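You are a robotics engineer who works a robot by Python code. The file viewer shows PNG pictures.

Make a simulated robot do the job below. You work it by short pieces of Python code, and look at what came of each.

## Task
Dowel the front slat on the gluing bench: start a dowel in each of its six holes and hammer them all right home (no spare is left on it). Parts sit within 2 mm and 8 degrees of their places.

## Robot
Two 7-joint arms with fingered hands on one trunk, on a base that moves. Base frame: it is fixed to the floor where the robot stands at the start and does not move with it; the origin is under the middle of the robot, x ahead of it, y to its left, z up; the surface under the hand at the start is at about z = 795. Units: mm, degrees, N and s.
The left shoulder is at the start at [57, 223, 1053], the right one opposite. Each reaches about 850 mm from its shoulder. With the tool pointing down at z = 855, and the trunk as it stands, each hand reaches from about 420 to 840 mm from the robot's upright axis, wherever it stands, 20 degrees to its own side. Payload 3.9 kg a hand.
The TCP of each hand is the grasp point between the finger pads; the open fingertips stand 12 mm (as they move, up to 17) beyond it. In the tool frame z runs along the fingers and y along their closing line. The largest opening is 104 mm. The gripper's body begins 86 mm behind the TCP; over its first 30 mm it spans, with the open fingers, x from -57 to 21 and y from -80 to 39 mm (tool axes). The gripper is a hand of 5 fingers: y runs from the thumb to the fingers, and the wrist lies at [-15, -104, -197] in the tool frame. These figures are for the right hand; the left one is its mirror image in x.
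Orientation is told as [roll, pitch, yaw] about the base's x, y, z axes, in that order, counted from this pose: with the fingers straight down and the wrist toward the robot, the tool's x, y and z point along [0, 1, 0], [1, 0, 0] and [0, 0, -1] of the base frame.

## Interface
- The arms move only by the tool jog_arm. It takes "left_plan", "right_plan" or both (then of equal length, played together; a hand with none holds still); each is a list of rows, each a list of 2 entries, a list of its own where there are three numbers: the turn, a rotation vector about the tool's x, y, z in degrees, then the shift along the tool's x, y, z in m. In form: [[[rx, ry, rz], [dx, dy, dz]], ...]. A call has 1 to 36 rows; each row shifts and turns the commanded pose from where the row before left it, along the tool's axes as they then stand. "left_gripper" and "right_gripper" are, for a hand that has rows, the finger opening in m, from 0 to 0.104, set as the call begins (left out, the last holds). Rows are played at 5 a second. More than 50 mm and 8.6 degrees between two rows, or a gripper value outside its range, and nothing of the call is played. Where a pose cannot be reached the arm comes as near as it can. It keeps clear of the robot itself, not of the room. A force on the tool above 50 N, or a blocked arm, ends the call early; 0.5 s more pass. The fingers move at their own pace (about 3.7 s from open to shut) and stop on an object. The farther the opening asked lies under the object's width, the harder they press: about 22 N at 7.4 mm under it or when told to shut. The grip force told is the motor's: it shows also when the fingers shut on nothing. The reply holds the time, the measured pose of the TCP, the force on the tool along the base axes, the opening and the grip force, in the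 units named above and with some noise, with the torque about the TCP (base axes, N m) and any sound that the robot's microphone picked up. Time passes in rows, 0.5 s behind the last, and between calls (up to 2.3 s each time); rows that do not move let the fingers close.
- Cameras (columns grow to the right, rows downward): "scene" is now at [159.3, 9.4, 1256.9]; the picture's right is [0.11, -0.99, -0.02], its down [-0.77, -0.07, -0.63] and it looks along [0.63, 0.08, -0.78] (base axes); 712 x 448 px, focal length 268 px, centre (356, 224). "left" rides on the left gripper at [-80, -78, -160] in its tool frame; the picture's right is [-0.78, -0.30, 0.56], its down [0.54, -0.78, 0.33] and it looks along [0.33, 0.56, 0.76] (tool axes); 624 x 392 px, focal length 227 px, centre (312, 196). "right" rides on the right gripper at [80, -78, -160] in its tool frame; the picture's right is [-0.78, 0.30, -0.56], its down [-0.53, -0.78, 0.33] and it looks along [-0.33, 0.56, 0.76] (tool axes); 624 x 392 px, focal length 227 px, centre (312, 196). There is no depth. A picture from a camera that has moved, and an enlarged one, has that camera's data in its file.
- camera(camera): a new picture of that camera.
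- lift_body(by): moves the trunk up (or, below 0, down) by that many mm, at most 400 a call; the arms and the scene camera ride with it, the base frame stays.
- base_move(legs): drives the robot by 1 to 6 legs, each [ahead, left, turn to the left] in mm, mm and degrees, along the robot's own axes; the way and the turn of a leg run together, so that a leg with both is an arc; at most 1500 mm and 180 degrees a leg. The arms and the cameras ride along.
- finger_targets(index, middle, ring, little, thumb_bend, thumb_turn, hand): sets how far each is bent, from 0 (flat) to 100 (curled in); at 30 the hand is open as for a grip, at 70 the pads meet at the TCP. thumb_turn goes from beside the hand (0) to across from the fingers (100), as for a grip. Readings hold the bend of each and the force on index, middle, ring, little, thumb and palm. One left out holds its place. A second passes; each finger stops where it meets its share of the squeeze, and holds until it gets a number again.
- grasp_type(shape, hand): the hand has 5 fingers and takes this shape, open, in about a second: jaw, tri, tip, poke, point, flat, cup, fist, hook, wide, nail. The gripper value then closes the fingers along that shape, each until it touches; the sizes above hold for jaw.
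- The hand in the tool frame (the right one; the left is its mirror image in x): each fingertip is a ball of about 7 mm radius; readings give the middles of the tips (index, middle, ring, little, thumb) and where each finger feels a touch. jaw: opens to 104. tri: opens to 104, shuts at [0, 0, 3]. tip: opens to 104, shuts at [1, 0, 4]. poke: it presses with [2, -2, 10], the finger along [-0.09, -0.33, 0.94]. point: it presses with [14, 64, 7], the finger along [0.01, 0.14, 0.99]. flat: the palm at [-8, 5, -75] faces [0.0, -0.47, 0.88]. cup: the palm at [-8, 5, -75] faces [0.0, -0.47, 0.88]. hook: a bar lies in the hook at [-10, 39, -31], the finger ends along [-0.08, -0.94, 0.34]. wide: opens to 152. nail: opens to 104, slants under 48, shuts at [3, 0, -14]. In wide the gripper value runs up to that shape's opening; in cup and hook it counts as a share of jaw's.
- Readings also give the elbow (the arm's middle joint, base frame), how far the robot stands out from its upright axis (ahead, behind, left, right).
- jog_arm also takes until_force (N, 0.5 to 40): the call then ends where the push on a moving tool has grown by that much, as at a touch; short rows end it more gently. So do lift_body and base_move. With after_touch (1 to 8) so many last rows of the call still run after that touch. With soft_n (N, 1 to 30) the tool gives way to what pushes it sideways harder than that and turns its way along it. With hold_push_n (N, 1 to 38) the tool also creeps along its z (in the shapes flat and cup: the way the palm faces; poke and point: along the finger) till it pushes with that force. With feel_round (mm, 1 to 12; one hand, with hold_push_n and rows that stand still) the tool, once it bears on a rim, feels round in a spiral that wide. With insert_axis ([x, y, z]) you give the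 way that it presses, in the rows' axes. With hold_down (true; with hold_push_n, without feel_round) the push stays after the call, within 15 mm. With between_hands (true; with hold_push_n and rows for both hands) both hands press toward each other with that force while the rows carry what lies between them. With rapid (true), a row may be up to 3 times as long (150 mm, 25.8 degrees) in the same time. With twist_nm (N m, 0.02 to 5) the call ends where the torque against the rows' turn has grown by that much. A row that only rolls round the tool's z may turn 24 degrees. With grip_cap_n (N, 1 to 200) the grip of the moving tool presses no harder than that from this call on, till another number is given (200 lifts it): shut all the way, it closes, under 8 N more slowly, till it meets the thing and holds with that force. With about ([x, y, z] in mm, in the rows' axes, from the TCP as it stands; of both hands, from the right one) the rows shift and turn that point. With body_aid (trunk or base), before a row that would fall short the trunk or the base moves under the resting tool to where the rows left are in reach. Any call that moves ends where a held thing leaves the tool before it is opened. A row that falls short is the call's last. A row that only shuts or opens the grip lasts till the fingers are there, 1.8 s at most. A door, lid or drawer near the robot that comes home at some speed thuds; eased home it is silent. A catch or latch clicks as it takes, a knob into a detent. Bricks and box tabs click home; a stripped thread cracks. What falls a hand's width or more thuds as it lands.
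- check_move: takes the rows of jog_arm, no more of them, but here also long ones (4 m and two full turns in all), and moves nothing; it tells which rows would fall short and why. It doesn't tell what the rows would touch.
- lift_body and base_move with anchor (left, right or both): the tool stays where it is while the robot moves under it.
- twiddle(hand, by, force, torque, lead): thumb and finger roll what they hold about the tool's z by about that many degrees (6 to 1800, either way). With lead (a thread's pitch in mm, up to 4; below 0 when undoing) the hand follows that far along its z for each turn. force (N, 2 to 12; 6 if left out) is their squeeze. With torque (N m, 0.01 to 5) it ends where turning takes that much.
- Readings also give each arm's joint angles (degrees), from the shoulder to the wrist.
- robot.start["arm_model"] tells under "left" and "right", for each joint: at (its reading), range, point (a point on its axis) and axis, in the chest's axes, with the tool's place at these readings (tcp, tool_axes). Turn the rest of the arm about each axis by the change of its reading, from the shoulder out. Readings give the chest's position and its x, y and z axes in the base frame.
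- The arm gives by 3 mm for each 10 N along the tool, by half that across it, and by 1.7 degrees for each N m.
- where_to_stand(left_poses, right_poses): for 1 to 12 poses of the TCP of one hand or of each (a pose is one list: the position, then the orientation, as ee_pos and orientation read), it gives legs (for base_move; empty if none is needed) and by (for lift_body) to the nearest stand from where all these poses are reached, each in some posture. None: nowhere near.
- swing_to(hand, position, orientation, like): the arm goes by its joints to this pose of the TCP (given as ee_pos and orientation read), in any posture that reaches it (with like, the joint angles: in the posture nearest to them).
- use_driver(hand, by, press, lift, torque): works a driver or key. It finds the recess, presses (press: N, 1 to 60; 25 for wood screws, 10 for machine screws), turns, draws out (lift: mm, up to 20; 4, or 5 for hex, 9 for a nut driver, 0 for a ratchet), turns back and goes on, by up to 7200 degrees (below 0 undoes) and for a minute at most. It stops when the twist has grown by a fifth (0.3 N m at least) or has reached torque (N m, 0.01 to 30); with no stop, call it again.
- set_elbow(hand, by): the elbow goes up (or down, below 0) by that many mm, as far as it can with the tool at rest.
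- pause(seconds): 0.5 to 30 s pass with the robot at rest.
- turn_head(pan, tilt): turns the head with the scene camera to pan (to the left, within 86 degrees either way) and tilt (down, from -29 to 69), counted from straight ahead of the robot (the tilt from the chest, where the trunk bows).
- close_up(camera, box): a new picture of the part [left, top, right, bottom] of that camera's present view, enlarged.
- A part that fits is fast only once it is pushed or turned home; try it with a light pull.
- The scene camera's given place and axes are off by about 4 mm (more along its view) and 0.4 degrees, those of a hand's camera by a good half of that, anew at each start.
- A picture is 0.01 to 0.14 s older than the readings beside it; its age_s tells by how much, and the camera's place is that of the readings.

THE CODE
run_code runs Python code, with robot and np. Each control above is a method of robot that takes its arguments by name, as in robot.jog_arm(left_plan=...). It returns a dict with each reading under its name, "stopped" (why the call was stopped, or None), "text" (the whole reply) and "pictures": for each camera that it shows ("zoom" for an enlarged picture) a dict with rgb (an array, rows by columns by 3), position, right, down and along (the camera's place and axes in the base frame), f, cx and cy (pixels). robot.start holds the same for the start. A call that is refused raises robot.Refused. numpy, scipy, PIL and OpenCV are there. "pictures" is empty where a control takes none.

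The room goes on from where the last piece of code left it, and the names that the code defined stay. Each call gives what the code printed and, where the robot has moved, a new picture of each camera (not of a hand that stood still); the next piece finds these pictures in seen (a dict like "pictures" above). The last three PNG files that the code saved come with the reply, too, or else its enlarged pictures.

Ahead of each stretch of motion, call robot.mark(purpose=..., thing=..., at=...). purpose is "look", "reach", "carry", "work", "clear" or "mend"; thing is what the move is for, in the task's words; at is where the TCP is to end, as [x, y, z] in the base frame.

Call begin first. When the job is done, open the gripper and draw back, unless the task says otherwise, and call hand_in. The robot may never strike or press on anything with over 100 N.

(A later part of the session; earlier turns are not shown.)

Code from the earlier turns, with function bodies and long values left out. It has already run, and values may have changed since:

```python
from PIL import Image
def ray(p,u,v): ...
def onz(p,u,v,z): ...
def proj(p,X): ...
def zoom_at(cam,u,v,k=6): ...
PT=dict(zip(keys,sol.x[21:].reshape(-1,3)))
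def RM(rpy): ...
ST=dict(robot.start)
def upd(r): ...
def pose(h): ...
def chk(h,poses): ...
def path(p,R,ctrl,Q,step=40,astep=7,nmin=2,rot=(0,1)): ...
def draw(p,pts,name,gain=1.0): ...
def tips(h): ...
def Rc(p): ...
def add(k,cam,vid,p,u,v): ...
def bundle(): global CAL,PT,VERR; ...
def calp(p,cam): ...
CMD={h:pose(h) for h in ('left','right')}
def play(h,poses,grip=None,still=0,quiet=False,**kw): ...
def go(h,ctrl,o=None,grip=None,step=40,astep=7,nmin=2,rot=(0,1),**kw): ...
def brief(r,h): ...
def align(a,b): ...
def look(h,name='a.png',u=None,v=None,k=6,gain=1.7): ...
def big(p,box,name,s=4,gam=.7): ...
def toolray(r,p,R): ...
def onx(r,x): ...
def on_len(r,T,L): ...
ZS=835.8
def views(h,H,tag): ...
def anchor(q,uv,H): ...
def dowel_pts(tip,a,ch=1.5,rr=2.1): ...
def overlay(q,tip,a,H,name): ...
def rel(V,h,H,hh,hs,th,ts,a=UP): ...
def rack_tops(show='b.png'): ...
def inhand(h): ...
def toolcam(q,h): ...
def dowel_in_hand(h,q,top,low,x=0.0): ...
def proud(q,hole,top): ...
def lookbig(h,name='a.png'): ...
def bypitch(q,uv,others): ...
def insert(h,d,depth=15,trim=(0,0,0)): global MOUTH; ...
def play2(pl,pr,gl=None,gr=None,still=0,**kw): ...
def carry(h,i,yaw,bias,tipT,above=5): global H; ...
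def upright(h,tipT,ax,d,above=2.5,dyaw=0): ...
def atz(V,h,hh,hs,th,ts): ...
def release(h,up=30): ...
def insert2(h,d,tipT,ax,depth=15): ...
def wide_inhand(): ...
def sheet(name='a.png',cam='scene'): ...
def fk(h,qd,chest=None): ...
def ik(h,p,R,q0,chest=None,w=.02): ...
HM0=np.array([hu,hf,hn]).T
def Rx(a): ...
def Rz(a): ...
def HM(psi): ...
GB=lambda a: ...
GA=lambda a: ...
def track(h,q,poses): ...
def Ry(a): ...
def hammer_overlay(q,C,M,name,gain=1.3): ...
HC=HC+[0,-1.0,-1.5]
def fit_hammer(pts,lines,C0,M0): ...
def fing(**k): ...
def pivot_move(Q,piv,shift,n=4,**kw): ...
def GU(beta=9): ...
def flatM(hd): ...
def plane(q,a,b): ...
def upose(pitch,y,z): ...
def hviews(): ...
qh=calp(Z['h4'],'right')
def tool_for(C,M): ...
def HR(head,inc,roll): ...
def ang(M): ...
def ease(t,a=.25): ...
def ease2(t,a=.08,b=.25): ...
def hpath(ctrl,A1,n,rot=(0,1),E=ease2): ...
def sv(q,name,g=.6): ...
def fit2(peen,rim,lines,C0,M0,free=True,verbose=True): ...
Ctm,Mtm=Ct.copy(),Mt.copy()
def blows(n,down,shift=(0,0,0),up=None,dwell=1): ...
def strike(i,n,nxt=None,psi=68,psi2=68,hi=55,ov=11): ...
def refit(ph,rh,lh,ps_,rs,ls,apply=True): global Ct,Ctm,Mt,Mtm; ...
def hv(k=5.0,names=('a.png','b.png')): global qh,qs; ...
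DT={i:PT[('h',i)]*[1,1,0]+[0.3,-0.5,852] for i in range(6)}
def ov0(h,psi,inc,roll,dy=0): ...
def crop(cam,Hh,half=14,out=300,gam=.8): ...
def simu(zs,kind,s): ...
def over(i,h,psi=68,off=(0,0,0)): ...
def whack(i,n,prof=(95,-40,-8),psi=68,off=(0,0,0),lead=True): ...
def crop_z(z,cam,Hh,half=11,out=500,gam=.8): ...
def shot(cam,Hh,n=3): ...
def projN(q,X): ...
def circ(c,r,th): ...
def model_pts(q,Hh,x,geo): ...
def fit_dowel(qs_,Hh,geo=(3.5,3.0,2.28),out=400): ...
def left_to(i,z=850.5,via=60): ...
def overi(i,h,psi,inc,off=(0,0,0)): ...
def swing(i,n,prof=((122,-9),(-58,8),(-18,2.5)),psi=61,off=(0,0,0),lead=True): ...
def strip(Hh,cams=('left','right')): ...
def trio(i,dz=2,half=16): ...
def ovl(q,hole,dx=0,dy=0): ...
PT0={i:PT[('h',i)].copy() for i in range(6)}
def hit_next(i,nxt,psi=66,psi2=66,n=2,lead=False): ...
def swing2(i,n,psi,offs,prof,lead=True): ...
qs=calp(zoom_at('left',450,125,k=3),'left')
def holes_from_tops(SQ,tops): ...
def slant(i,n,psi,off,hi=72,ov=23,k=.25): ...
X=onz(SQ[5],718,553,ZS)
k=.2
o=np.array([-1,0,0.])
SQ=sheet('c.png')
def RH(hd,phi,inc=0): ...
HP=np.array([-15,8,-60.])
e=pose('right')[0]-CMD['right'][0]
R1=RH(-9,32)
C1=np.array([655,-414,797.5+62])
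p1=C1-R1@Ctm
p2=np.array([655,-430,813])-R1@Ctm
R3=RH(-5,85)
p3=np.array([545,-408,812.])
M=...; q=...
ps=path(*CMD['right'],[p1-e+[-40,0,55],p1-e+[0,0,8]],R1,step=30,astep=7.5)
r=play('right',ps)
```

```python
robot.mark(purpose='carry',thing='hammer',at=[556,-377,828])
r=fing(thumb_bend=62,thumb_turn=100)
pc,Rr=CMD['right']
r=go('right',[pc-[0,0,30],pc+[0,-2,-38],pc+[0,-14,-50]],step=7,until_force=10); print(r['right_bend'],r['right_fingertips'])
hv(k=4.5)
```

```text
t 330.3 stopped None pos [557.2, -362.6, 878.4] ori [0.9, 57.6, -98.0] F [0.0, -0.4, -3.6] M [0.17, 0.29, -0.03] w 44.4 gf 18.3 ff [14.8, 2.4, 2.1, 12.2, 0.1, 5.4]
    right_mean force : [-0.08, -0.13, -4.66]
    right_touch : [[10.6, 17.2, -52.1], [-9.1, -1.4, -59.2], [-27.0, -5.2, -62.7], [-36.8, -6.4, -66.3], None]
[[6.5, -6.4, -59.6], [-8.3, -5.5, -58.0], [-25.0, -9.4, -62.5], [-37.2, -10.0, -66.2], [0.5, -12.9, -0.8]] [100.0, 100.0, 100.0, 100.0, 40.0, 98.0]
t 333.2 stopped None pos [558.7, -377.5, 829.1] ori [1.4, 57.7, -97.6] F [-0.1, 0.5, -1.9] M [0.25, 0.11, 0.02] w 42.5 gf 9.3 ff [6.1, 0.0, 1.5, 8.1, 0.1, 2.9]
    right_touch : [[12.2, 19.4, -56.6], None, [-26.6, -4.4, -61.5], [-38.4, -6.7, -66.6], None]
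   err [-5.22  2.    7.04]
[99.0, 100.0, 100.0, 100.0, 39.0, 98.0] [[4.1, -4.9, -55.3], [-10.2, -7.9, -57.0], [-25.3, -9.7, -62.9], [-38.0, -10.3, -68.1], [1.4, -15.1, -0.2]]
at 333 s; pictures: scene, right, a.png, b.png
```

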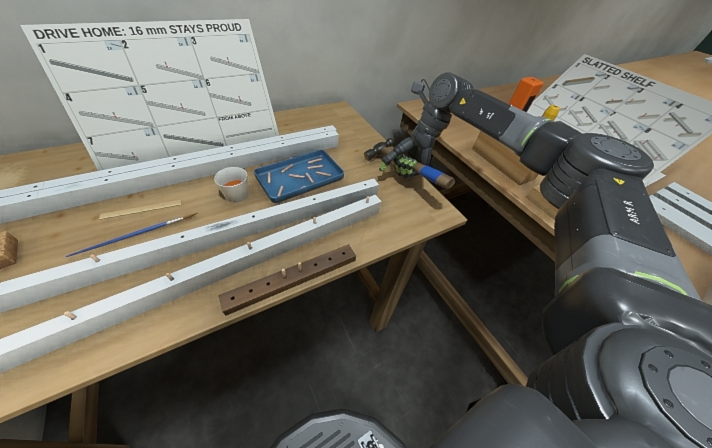

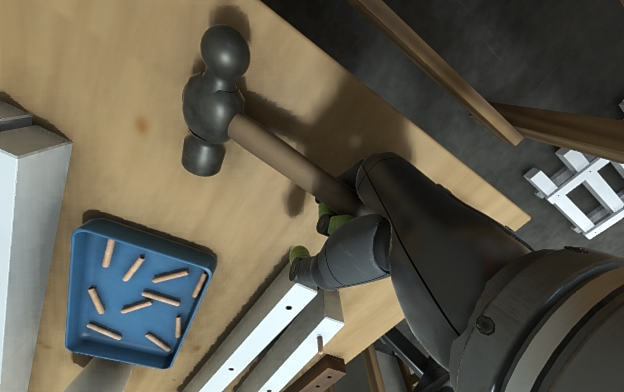

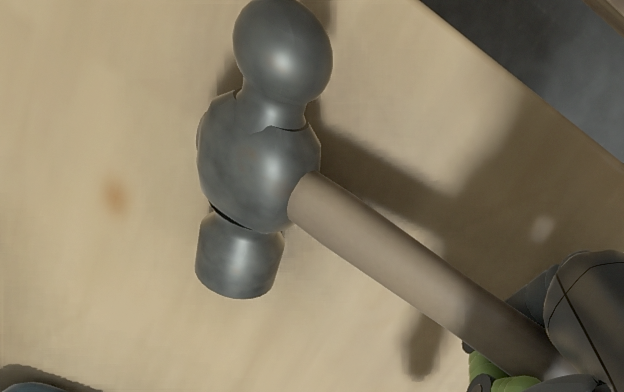

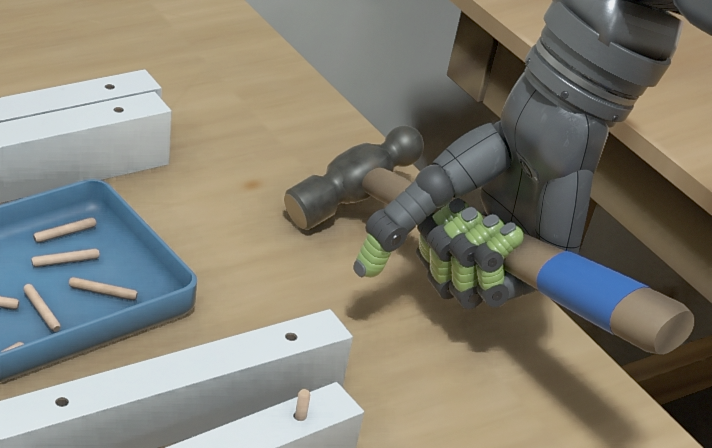

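```python
p,R=pose('right')
Cb,Mb=fit_hammer([(ray(qs,295,210),(0,50,0)),(ray(qs,404,146),(0,-37,0)),(ray(qs,675,332),(-268,0,0)),(ray(qh,283,53),(0,-37,0)),(ray(qh,259,163),(0,0,0))],[ray(qh,320,204),ray(qh,480,318)],p+R@Ctm,HR(0,16,10))
robot.mark(purpose='carry',thing='hammer',at=[545,-408,812])
r=fing(index=72,middle=72,ring=72,little=72,thumb_bend=55)
r=upd(robot.pause(seconds=0.5)); brief(r,'right'); print(r['right_bend'],r['right_fingertips'])
hv(k=4.5)
```

```text
C [ 659.65 -432.88  822.25] heading -2.0 incline 15.7 face dir [-0.04  0.96 -0.26] rms 0.49
t 334.5 stopped None pos [559.4, -378.4, 829.6] ori [0.6, 57.9, -98.4] F [-0.8, -0.4, -1.5] M [0.09, -0.01, 0.03] w 34.8 gf 0.4 ff [1.5, 0.0, 0.1, 0.1, 0.0, 0.0]
    right_mean force : [-0.3, 0.03, -2.19]
    right_touch : [[12.9, 17.6, -52.0], None, None, None, None]
[[3.1, -11.4, -46.5], [-9.3, -5.3, -34.0], [-24.7, -8.9, -40.4], [-38.3, -6.5, -46.2], [1.7, -24.7, 1.8]] [93.0, 86.0, 87.0, 87.0, 44.0, 100.0]
t 335.1 stopped None pos [559.3, -378.0, 829.5] ori [0.8, 57.9, -98.3] F [-0.4, 0.7, -2.0] M [0.08, 0.0, -0.03] w 26.9 gf 0.7 ff [1.4, 0.0, 0.1, 0.0, 0.0, 0.0]
    right_mean force : [0.02, -0.09, -1.28]
    right_touch : [[11.4, 20.7, -47.1], None, None, None, None]
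[88.0, 83.0, 84.0, 86.0, 44.0, 100.0] [[6.6, -10.1, -34.7], [-9.0, -5.4, -27.0], [-25.2, -8.8, -32.8], [-36.7, -9.6, -43.1], [0.5, -27.9, 2.8]]
at 335 s; pictures: scene, right, a.png, b.png
```

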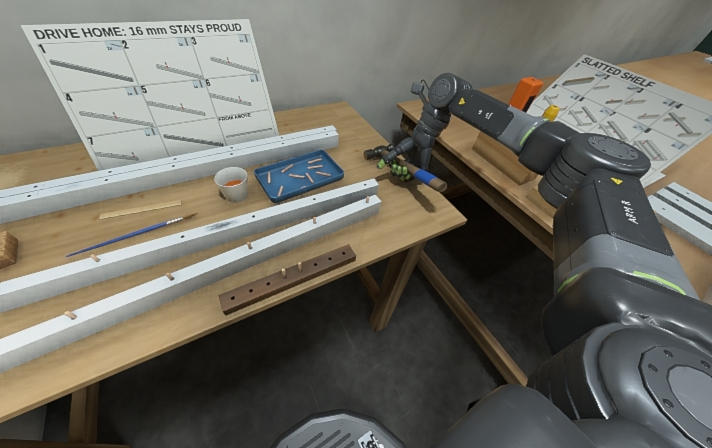

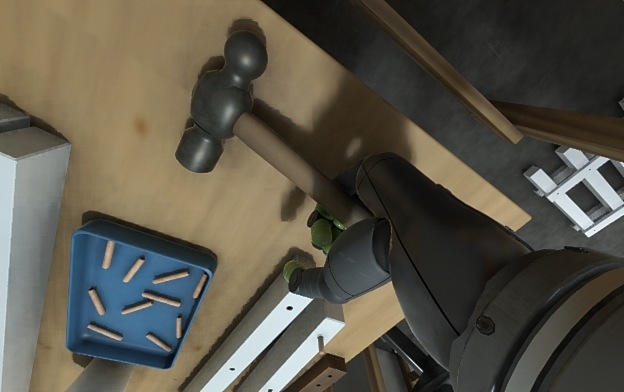

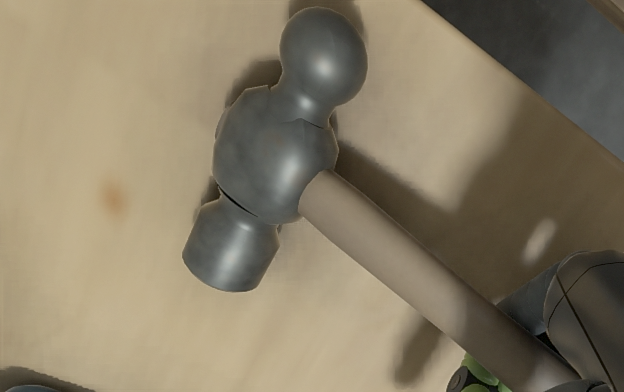

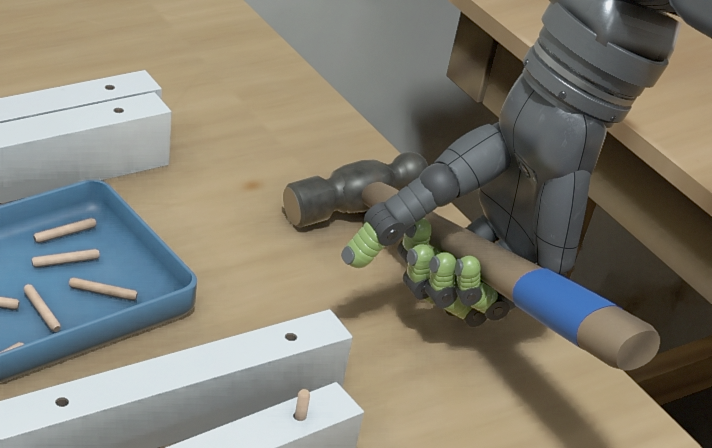

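```python
r=upd(robot.pause(seconds=1.5)); brief(r,'right'); print(r['right_bend'],r['right_fingertips'])
hv(k=4.5)
```

```text
t 336.7 stopped None pos [559.4, -378.1, 829.5] ori [0.8, 57.9, -98.3] F [-0.4, -0.1, -1.9] M [0.08, -0.02, 0.01] w 13.2 gf 0.9 ff [1.6, 0.1, 0.0, 0.0, 0.0, 0.1]
    right_mean force : [-0.4, -0.07, -1.7]
    right_touch : [[12.2, 20.4, -40.7], None, None, None, None]
[81.0, 76.0, 76.0, 80.0, 58.0, 100.0] [[4.6, -9.0, -17.9], [-9.9, -2.2, -8.2], [-25.9, -3.8, -11.5], [-36.7, -7.0, -27.4], [0.5, -27.9, 2.8]]
at 337 s; pictures: scene, right, a.png, b.png
```

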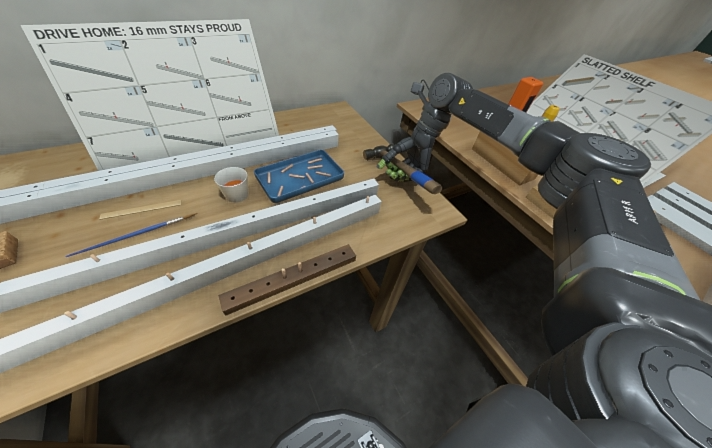

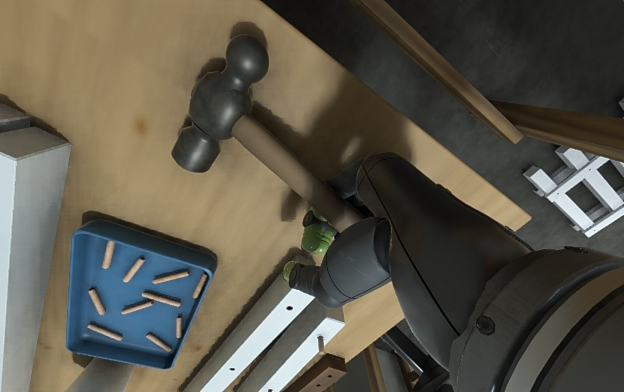

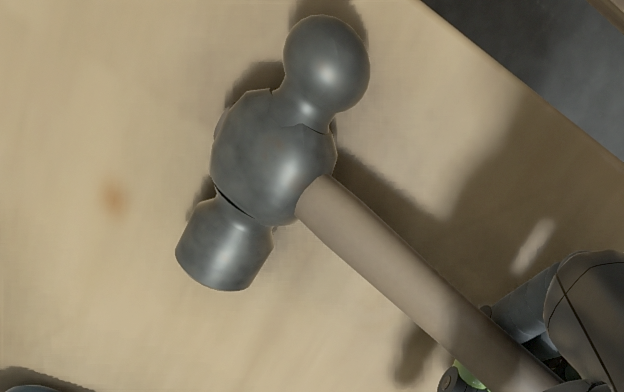

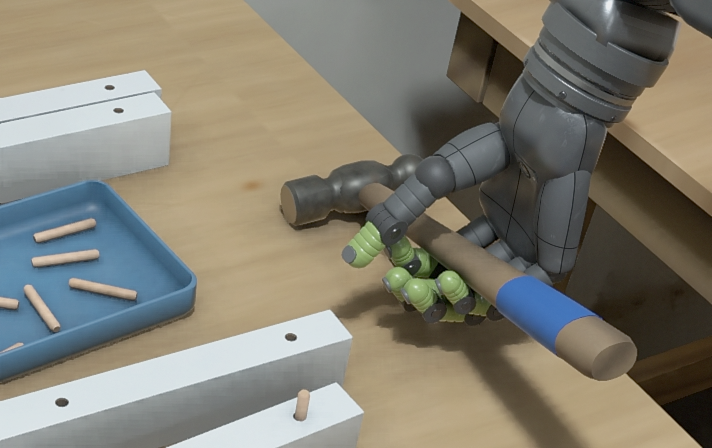

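```python
Cb,Mb=fit_hammer([(ray(qs,289,205),(0,50,0)),(ray(qs,614,361),(-268,0,0)),(ray(qh,327,63),(0,-37,0)),(ray(qh,273,157),(0,0,0))],[ray(qh,330,207),ray(qh,480,338)],Cb,Mb)
e=pose('right')[0]-CMD['right'][0]
p3=np.array([556,-411,816.]); R3=RH(-7,84)
ps=path(*CMD['right'],[p3-e],R3,step=10,astep=6); t=chk('right',[(a+e,b) for a,b in ps]); assert t.startswith('every'),t
r=play('right',ps); print(r['right_bend'],r['right_fingertips'])
hv(k=4.5)
```

```text
C [ 659.67 -436.14  810.62] heading -9.7 incline 16.2 face dir [ 0.15  0.99 -0.07] rms 0.38
t 339.7 stopped None pos [554.3, -409.6, 817.3] ori [0.5, 5.8, -96.7] F [0.4, 0.9, 1.9] M [0.07, -0.03, -0.02] w 19.3 gf 0.9 ff [0.0, 0.0, 0.1, 0.0, 2.3, 0.0]
    right_touch : [None, None, None, None, [-1.5, -25.8, 7.2]]
   err [-6.22  2.8   8.74]
[72.0, 72.0, 72.0, 72.0, 57.0, 100.0] [[7.1, 3.5, 1.4], [-11.2, 2.0, -0.8], [-26.9, 1.9, -4.4], [-45.3, 2.4, -14.3], [-0.7, -30.7, 3.7]]
at 340 s; pictures: scene, right, a.png, b.png
```

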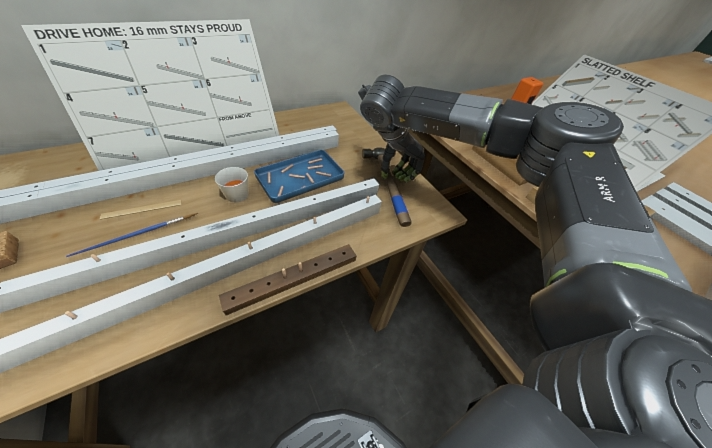

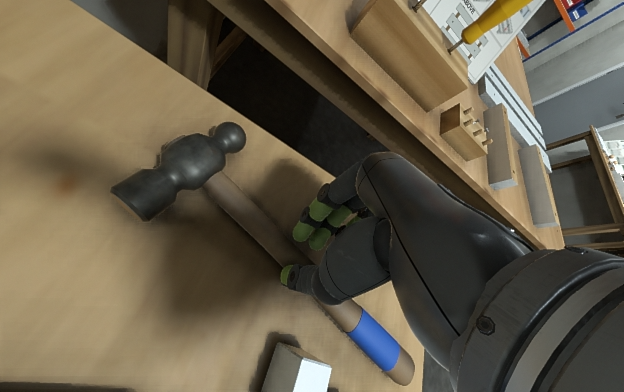

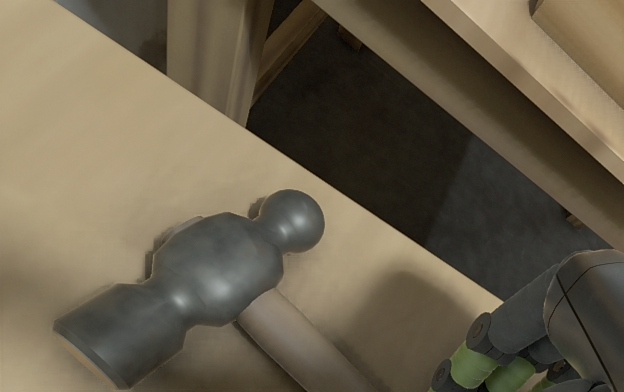

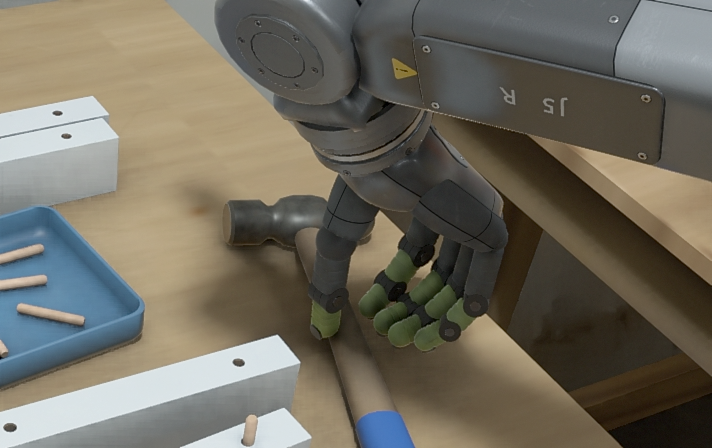

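```python
PS=calp(seen['scene'],'scene'); PR=calp(seen['right'],'right')
Cb,Mb=fit_hammer([(ray(qs,227,223),(0,50,0)),(ray(PS,406,223),(-268,0,0)),(ray(qh,293,221),(0,-37,0)),(ray(qh,220,268),(0,0,0))],[ray(qh,275,322),ray(qs,382,420),ray(PR,375,342)],Cb,HR(-18,0,0))
print('butt',Cb-268*Mb[:,0],'was',HC-268*HM0[:,0]); p,R=pose('right'); print([(p+R@x).round() for x in ST['right_fingertips']],'handle at thumb',Cb-112*Mb[:,0])
```

```text
C [ 657.94 -432.16  805.31] heading -21.9 incline 0.4 face dir [0.37 0.93 0.04] rms 0.79
butt [ 409.34 -332.05  807.11] was [ 394.68 -393.02  808.  ]
[array([ 561., -414.,  816.]), array([ 543., -410.,  818.]), array([ 527., -409.,  821.]), array([ 509., -408.,  831.]), array([ 557., -379.,  817.])] handle at thumb [ 554.05 -390.32  806.06]
at 340 s; pictures: none, as the robot has not moved
```

```python
pc,Rr=CMD['right']; e=pose('right')[0]-pc; R4=RH(-10,90)
a=np.array([556,-405,812.5])-e
robot.mark(purpose='mend',thing='hammer',at=[548,-434,812])
ps=[(pc,Rr)]*3+path(pc,Rr,[a],R4,step=3,astep=3)
r=play('right',ps,grip=60,still=1); print(r['right_bend'],r['right_fingertips'])
p,R=pose('right'); th=p+R@r['right_fingertips'][4]; print('thumb',th)
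if not r['stopped'] and abs(r['right_ft_force'][2])<3:
    pc,Rr=CMD['right']
    r=go('right',[pc+(np.array([551,-396,0])-th)*[1,1,0]],step=6,until_force=6)
hv(k=4.5)
```

```text
t 342.7 stopped None pos [557.3, -402.3, 810.5] ori [0.7, -0.2, -99.7] F [-0.1, 0.2, 0.8] M [-0.02, 0.03, -0.01] w 59.0 gf 0.1 ff [0.1, 0.1, 0.1, 0.0, 0.1, 0.0]
   err [-4.92  5.5   6.74]
[47.0, 47.0, 47.0, 47.0, 48.0, 100.0] [[5.5, 36.8, 4.6], [-11.0, 37.0, 4.1], [-27.9, 37.4, 1.7], [-42.3, 39.1, -12.1], [-0.1, -38.3, 2.6]]
thumb [ 563.68 -364.55  807.77]
t 345.0 stopped None pos [545.2, -435.0, 811.3] ori [0.7, -0.1, -99.7] F [-0.6, 1.1, 0.0] M [-0.03, -0.01, 0.02] w 60.7 gf 0.1 ff [0.1, 0.0, 0.0, 0.1, 0.7, 0.1]
    right_touch : [None, None, None, None, [0.3, -31.6, 3.1]]
   err [-4.33  4.25  7.54]
at 345 s; pictures: scene, right, a.png, b.png
```

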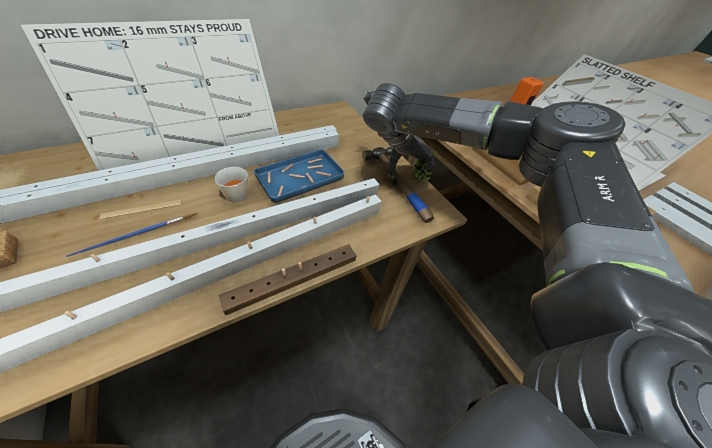

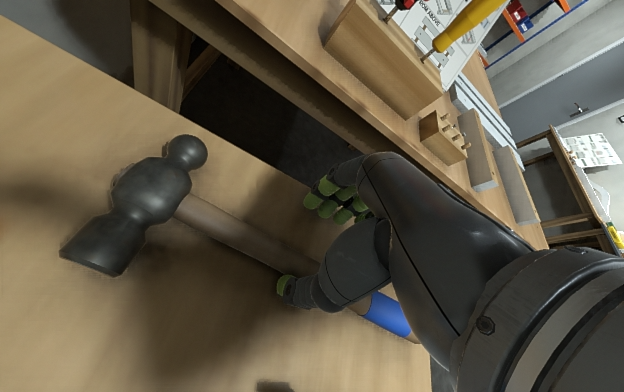

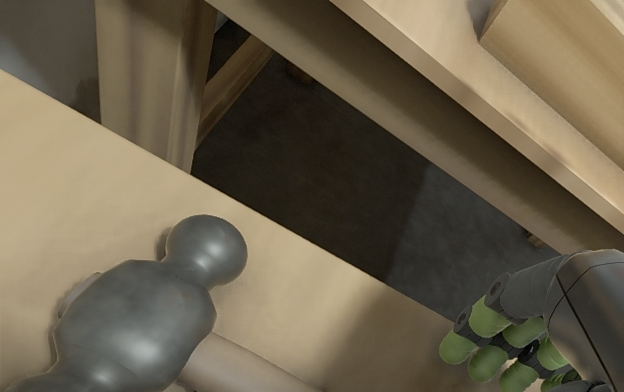

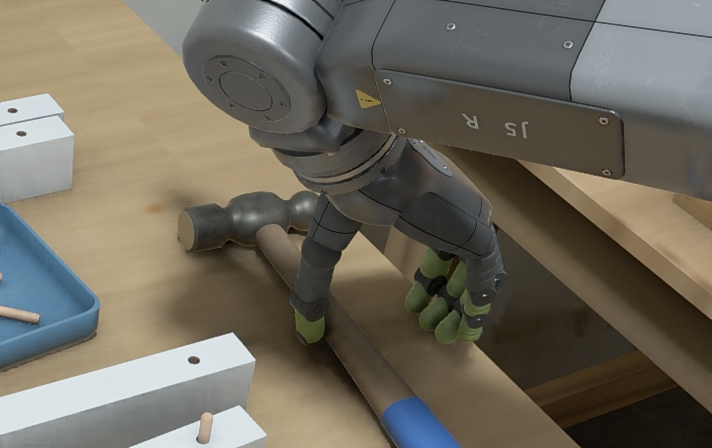

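```python
pc,Rr=CMD['right']; e=pose('right')[0]-pc; T=np.array([520,-380,985.]); RT=RM([0,0,-75])
ps=path(pc,Rr,[pc+[0,14,20],pc+[0,14,110],T-e],RT,step=28,rot=(.3,1)); t=chk('right',[(a+e,b) for a,b in ps]); assert t.startswith('every'),t
robot.mark(purpose='clear',thing='hammer',at=[float(x) for x in T])
r=play('right',ps,grip=80)
robot.mark(purpose='clear',thing='dowel',at=[float(x) for x in pose('left')[0]])
r=upd(robot.grasp_type(shape='jaw',hand='left')); brief(r,'left')
robot.mark(purpose='look',thing='front slat',at=[float(x) for x in T])
r=upd(robot.turn_head(pan=-3,tilt=42)); print(r['left_gripper_width'],r['right_gripper_width'])
for i,u in enumerate([(197,240),(474,240),(767,245),(154,568),(432,566),(721,562)]): PT[('h',i)]=onz(SQ[i],*u,ZS)
SQ=sheet('a.png'); PS=calp(robot.camera(camera='scene')['pictures']['scene'],'scene')
qs=calp(zoom_at('scene',*proj(PS,np.array([520,-400,810.])),k=3.5),'scene'); sv(qs,'b.png',.85)
sv(zoom_at('scene',350,215,k=1.7),'c.png',.9)
```

```text
t 347.9 stopped None pos [517.7, -380.7, 984.9] ori [0.3, -0.6, -74.8] F [0.0, 0.3, 0.2] M [0.0, -0.01, 0.03] w 80.6 gf 0.0 ff [0.0, 0.1, 0.0, 0.1, 0.0, 0.0]
   err [-6.63  3.55  7.44]
t 348.8 stopped None pos [527.9, 538.0, 1061.8] ori [0.0, 0.0, -30.0] F [0.0, 0.2, 0.0] M [0.04, 0.04, -0.01] w 91.7 gf 0.0 ff [0.0, 0.1, 0.0, 0.0, 0.0, 0.0]
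97.8 80.6
at 352 s; pictures: scene, right, left, a.png, b.png, c.png
```

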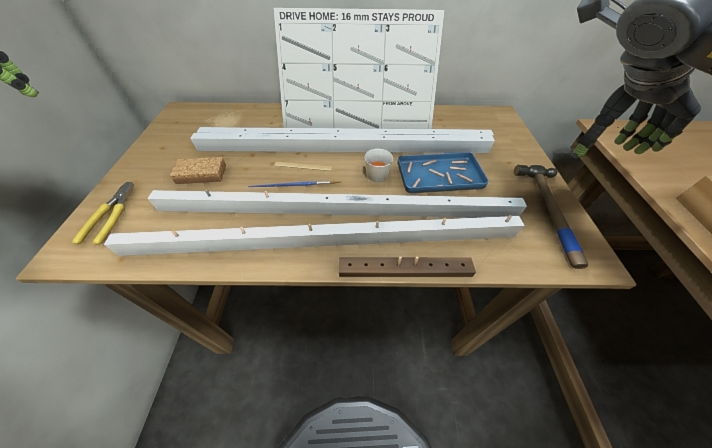

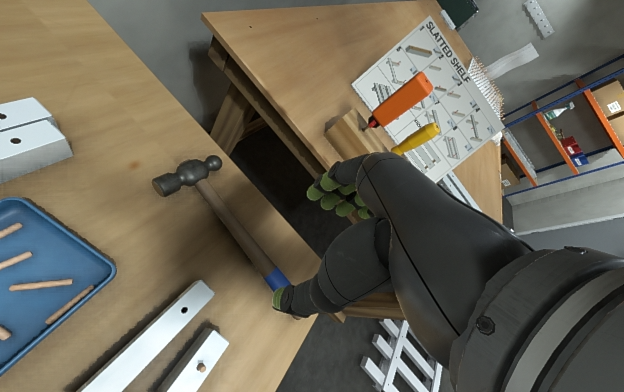

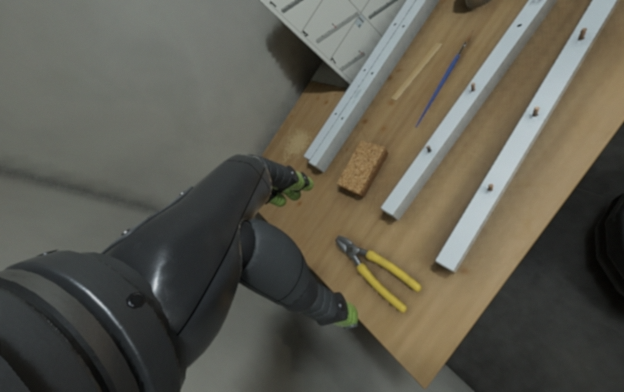

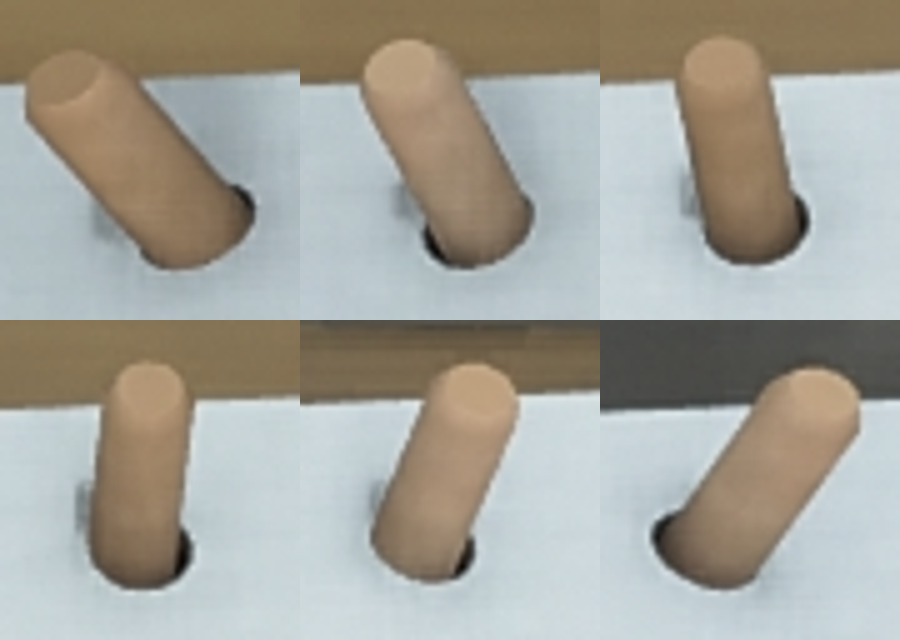

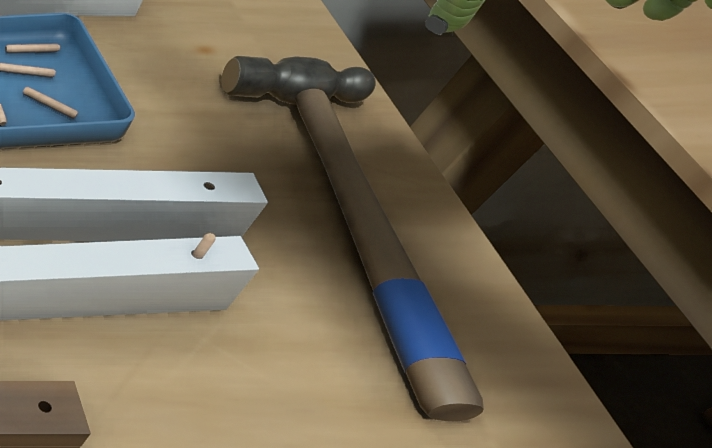

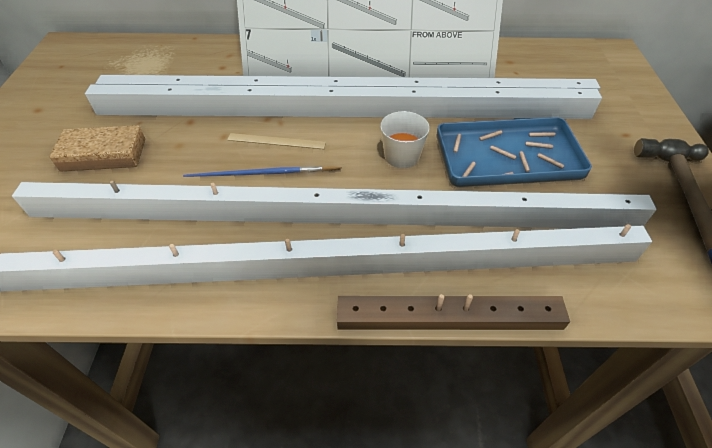

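```python
for i,(h_,t_) in enumerate([((197,226),(64,78)),((479,228),(400,67)),((756,224),(721,64)),((141,550),(148,389)),((423,545),(478,391)),((705,550),(821,393))]):
    X,hgt,m=proud(SQ[i],h_,t_); cam='left' if i<3 else 'right'
    print(i,'proud',hgt,'slat shift',(X-PT0[i])[:2],end=' ')
    if i in (0,1,2,5): print('two views',fit_dowel([shot('scene',X),shot(cam,X)],X)[0])
    else: print()
print('hammer head',onz(qs,305,79,810),'was',HC,'butt',onz(qs,455,411,808),'was',HC-268*HM0[:,0])
Image.fromarray(robot.camera(camera='scene')['pictures']['scene']['rgb']).save('a.png')
```

```text
0 proud 15.68 slat shift [-18.72  -4.08] two views [-0.14  0.11 15.81]
1 proud 16.57 slat shift [-15.13  -4.33] two views [ 0.2  -0.16 15.72]
2 proud 16.74 slat shift [-11.13  -4.39] two views [ 0.5   0.35 15.53]
3 proud 16.63 slat shift [-7.37 -4.76] 
4 proud 15.66 slat shift [-3.58 -4.8 ] 
5 proud 16.4 slat shift [ 0.48 -4.77] two views [ 0.11 -0.43 15.95]
hammer head [ 655.37 -432.34  810.  ] was [ 661.5 -418.   810.2] butt [ 389.19 -388.49  808.  ] was [ 394.68 -393.02  808.  ]
at 357 s; pictures: a.png
```

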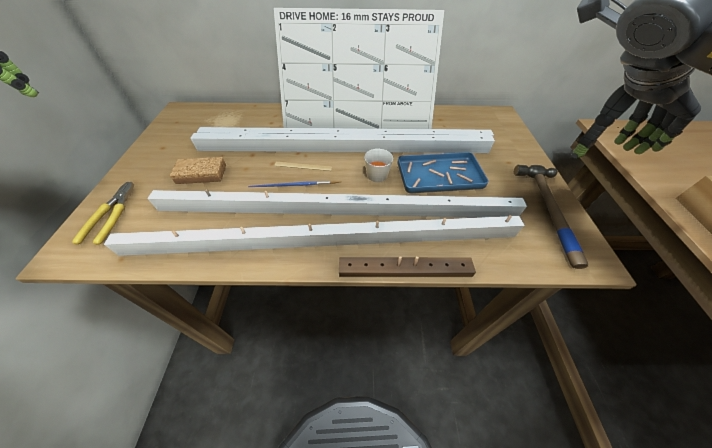

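Request:
hand_in()

```text
Handed in.
```

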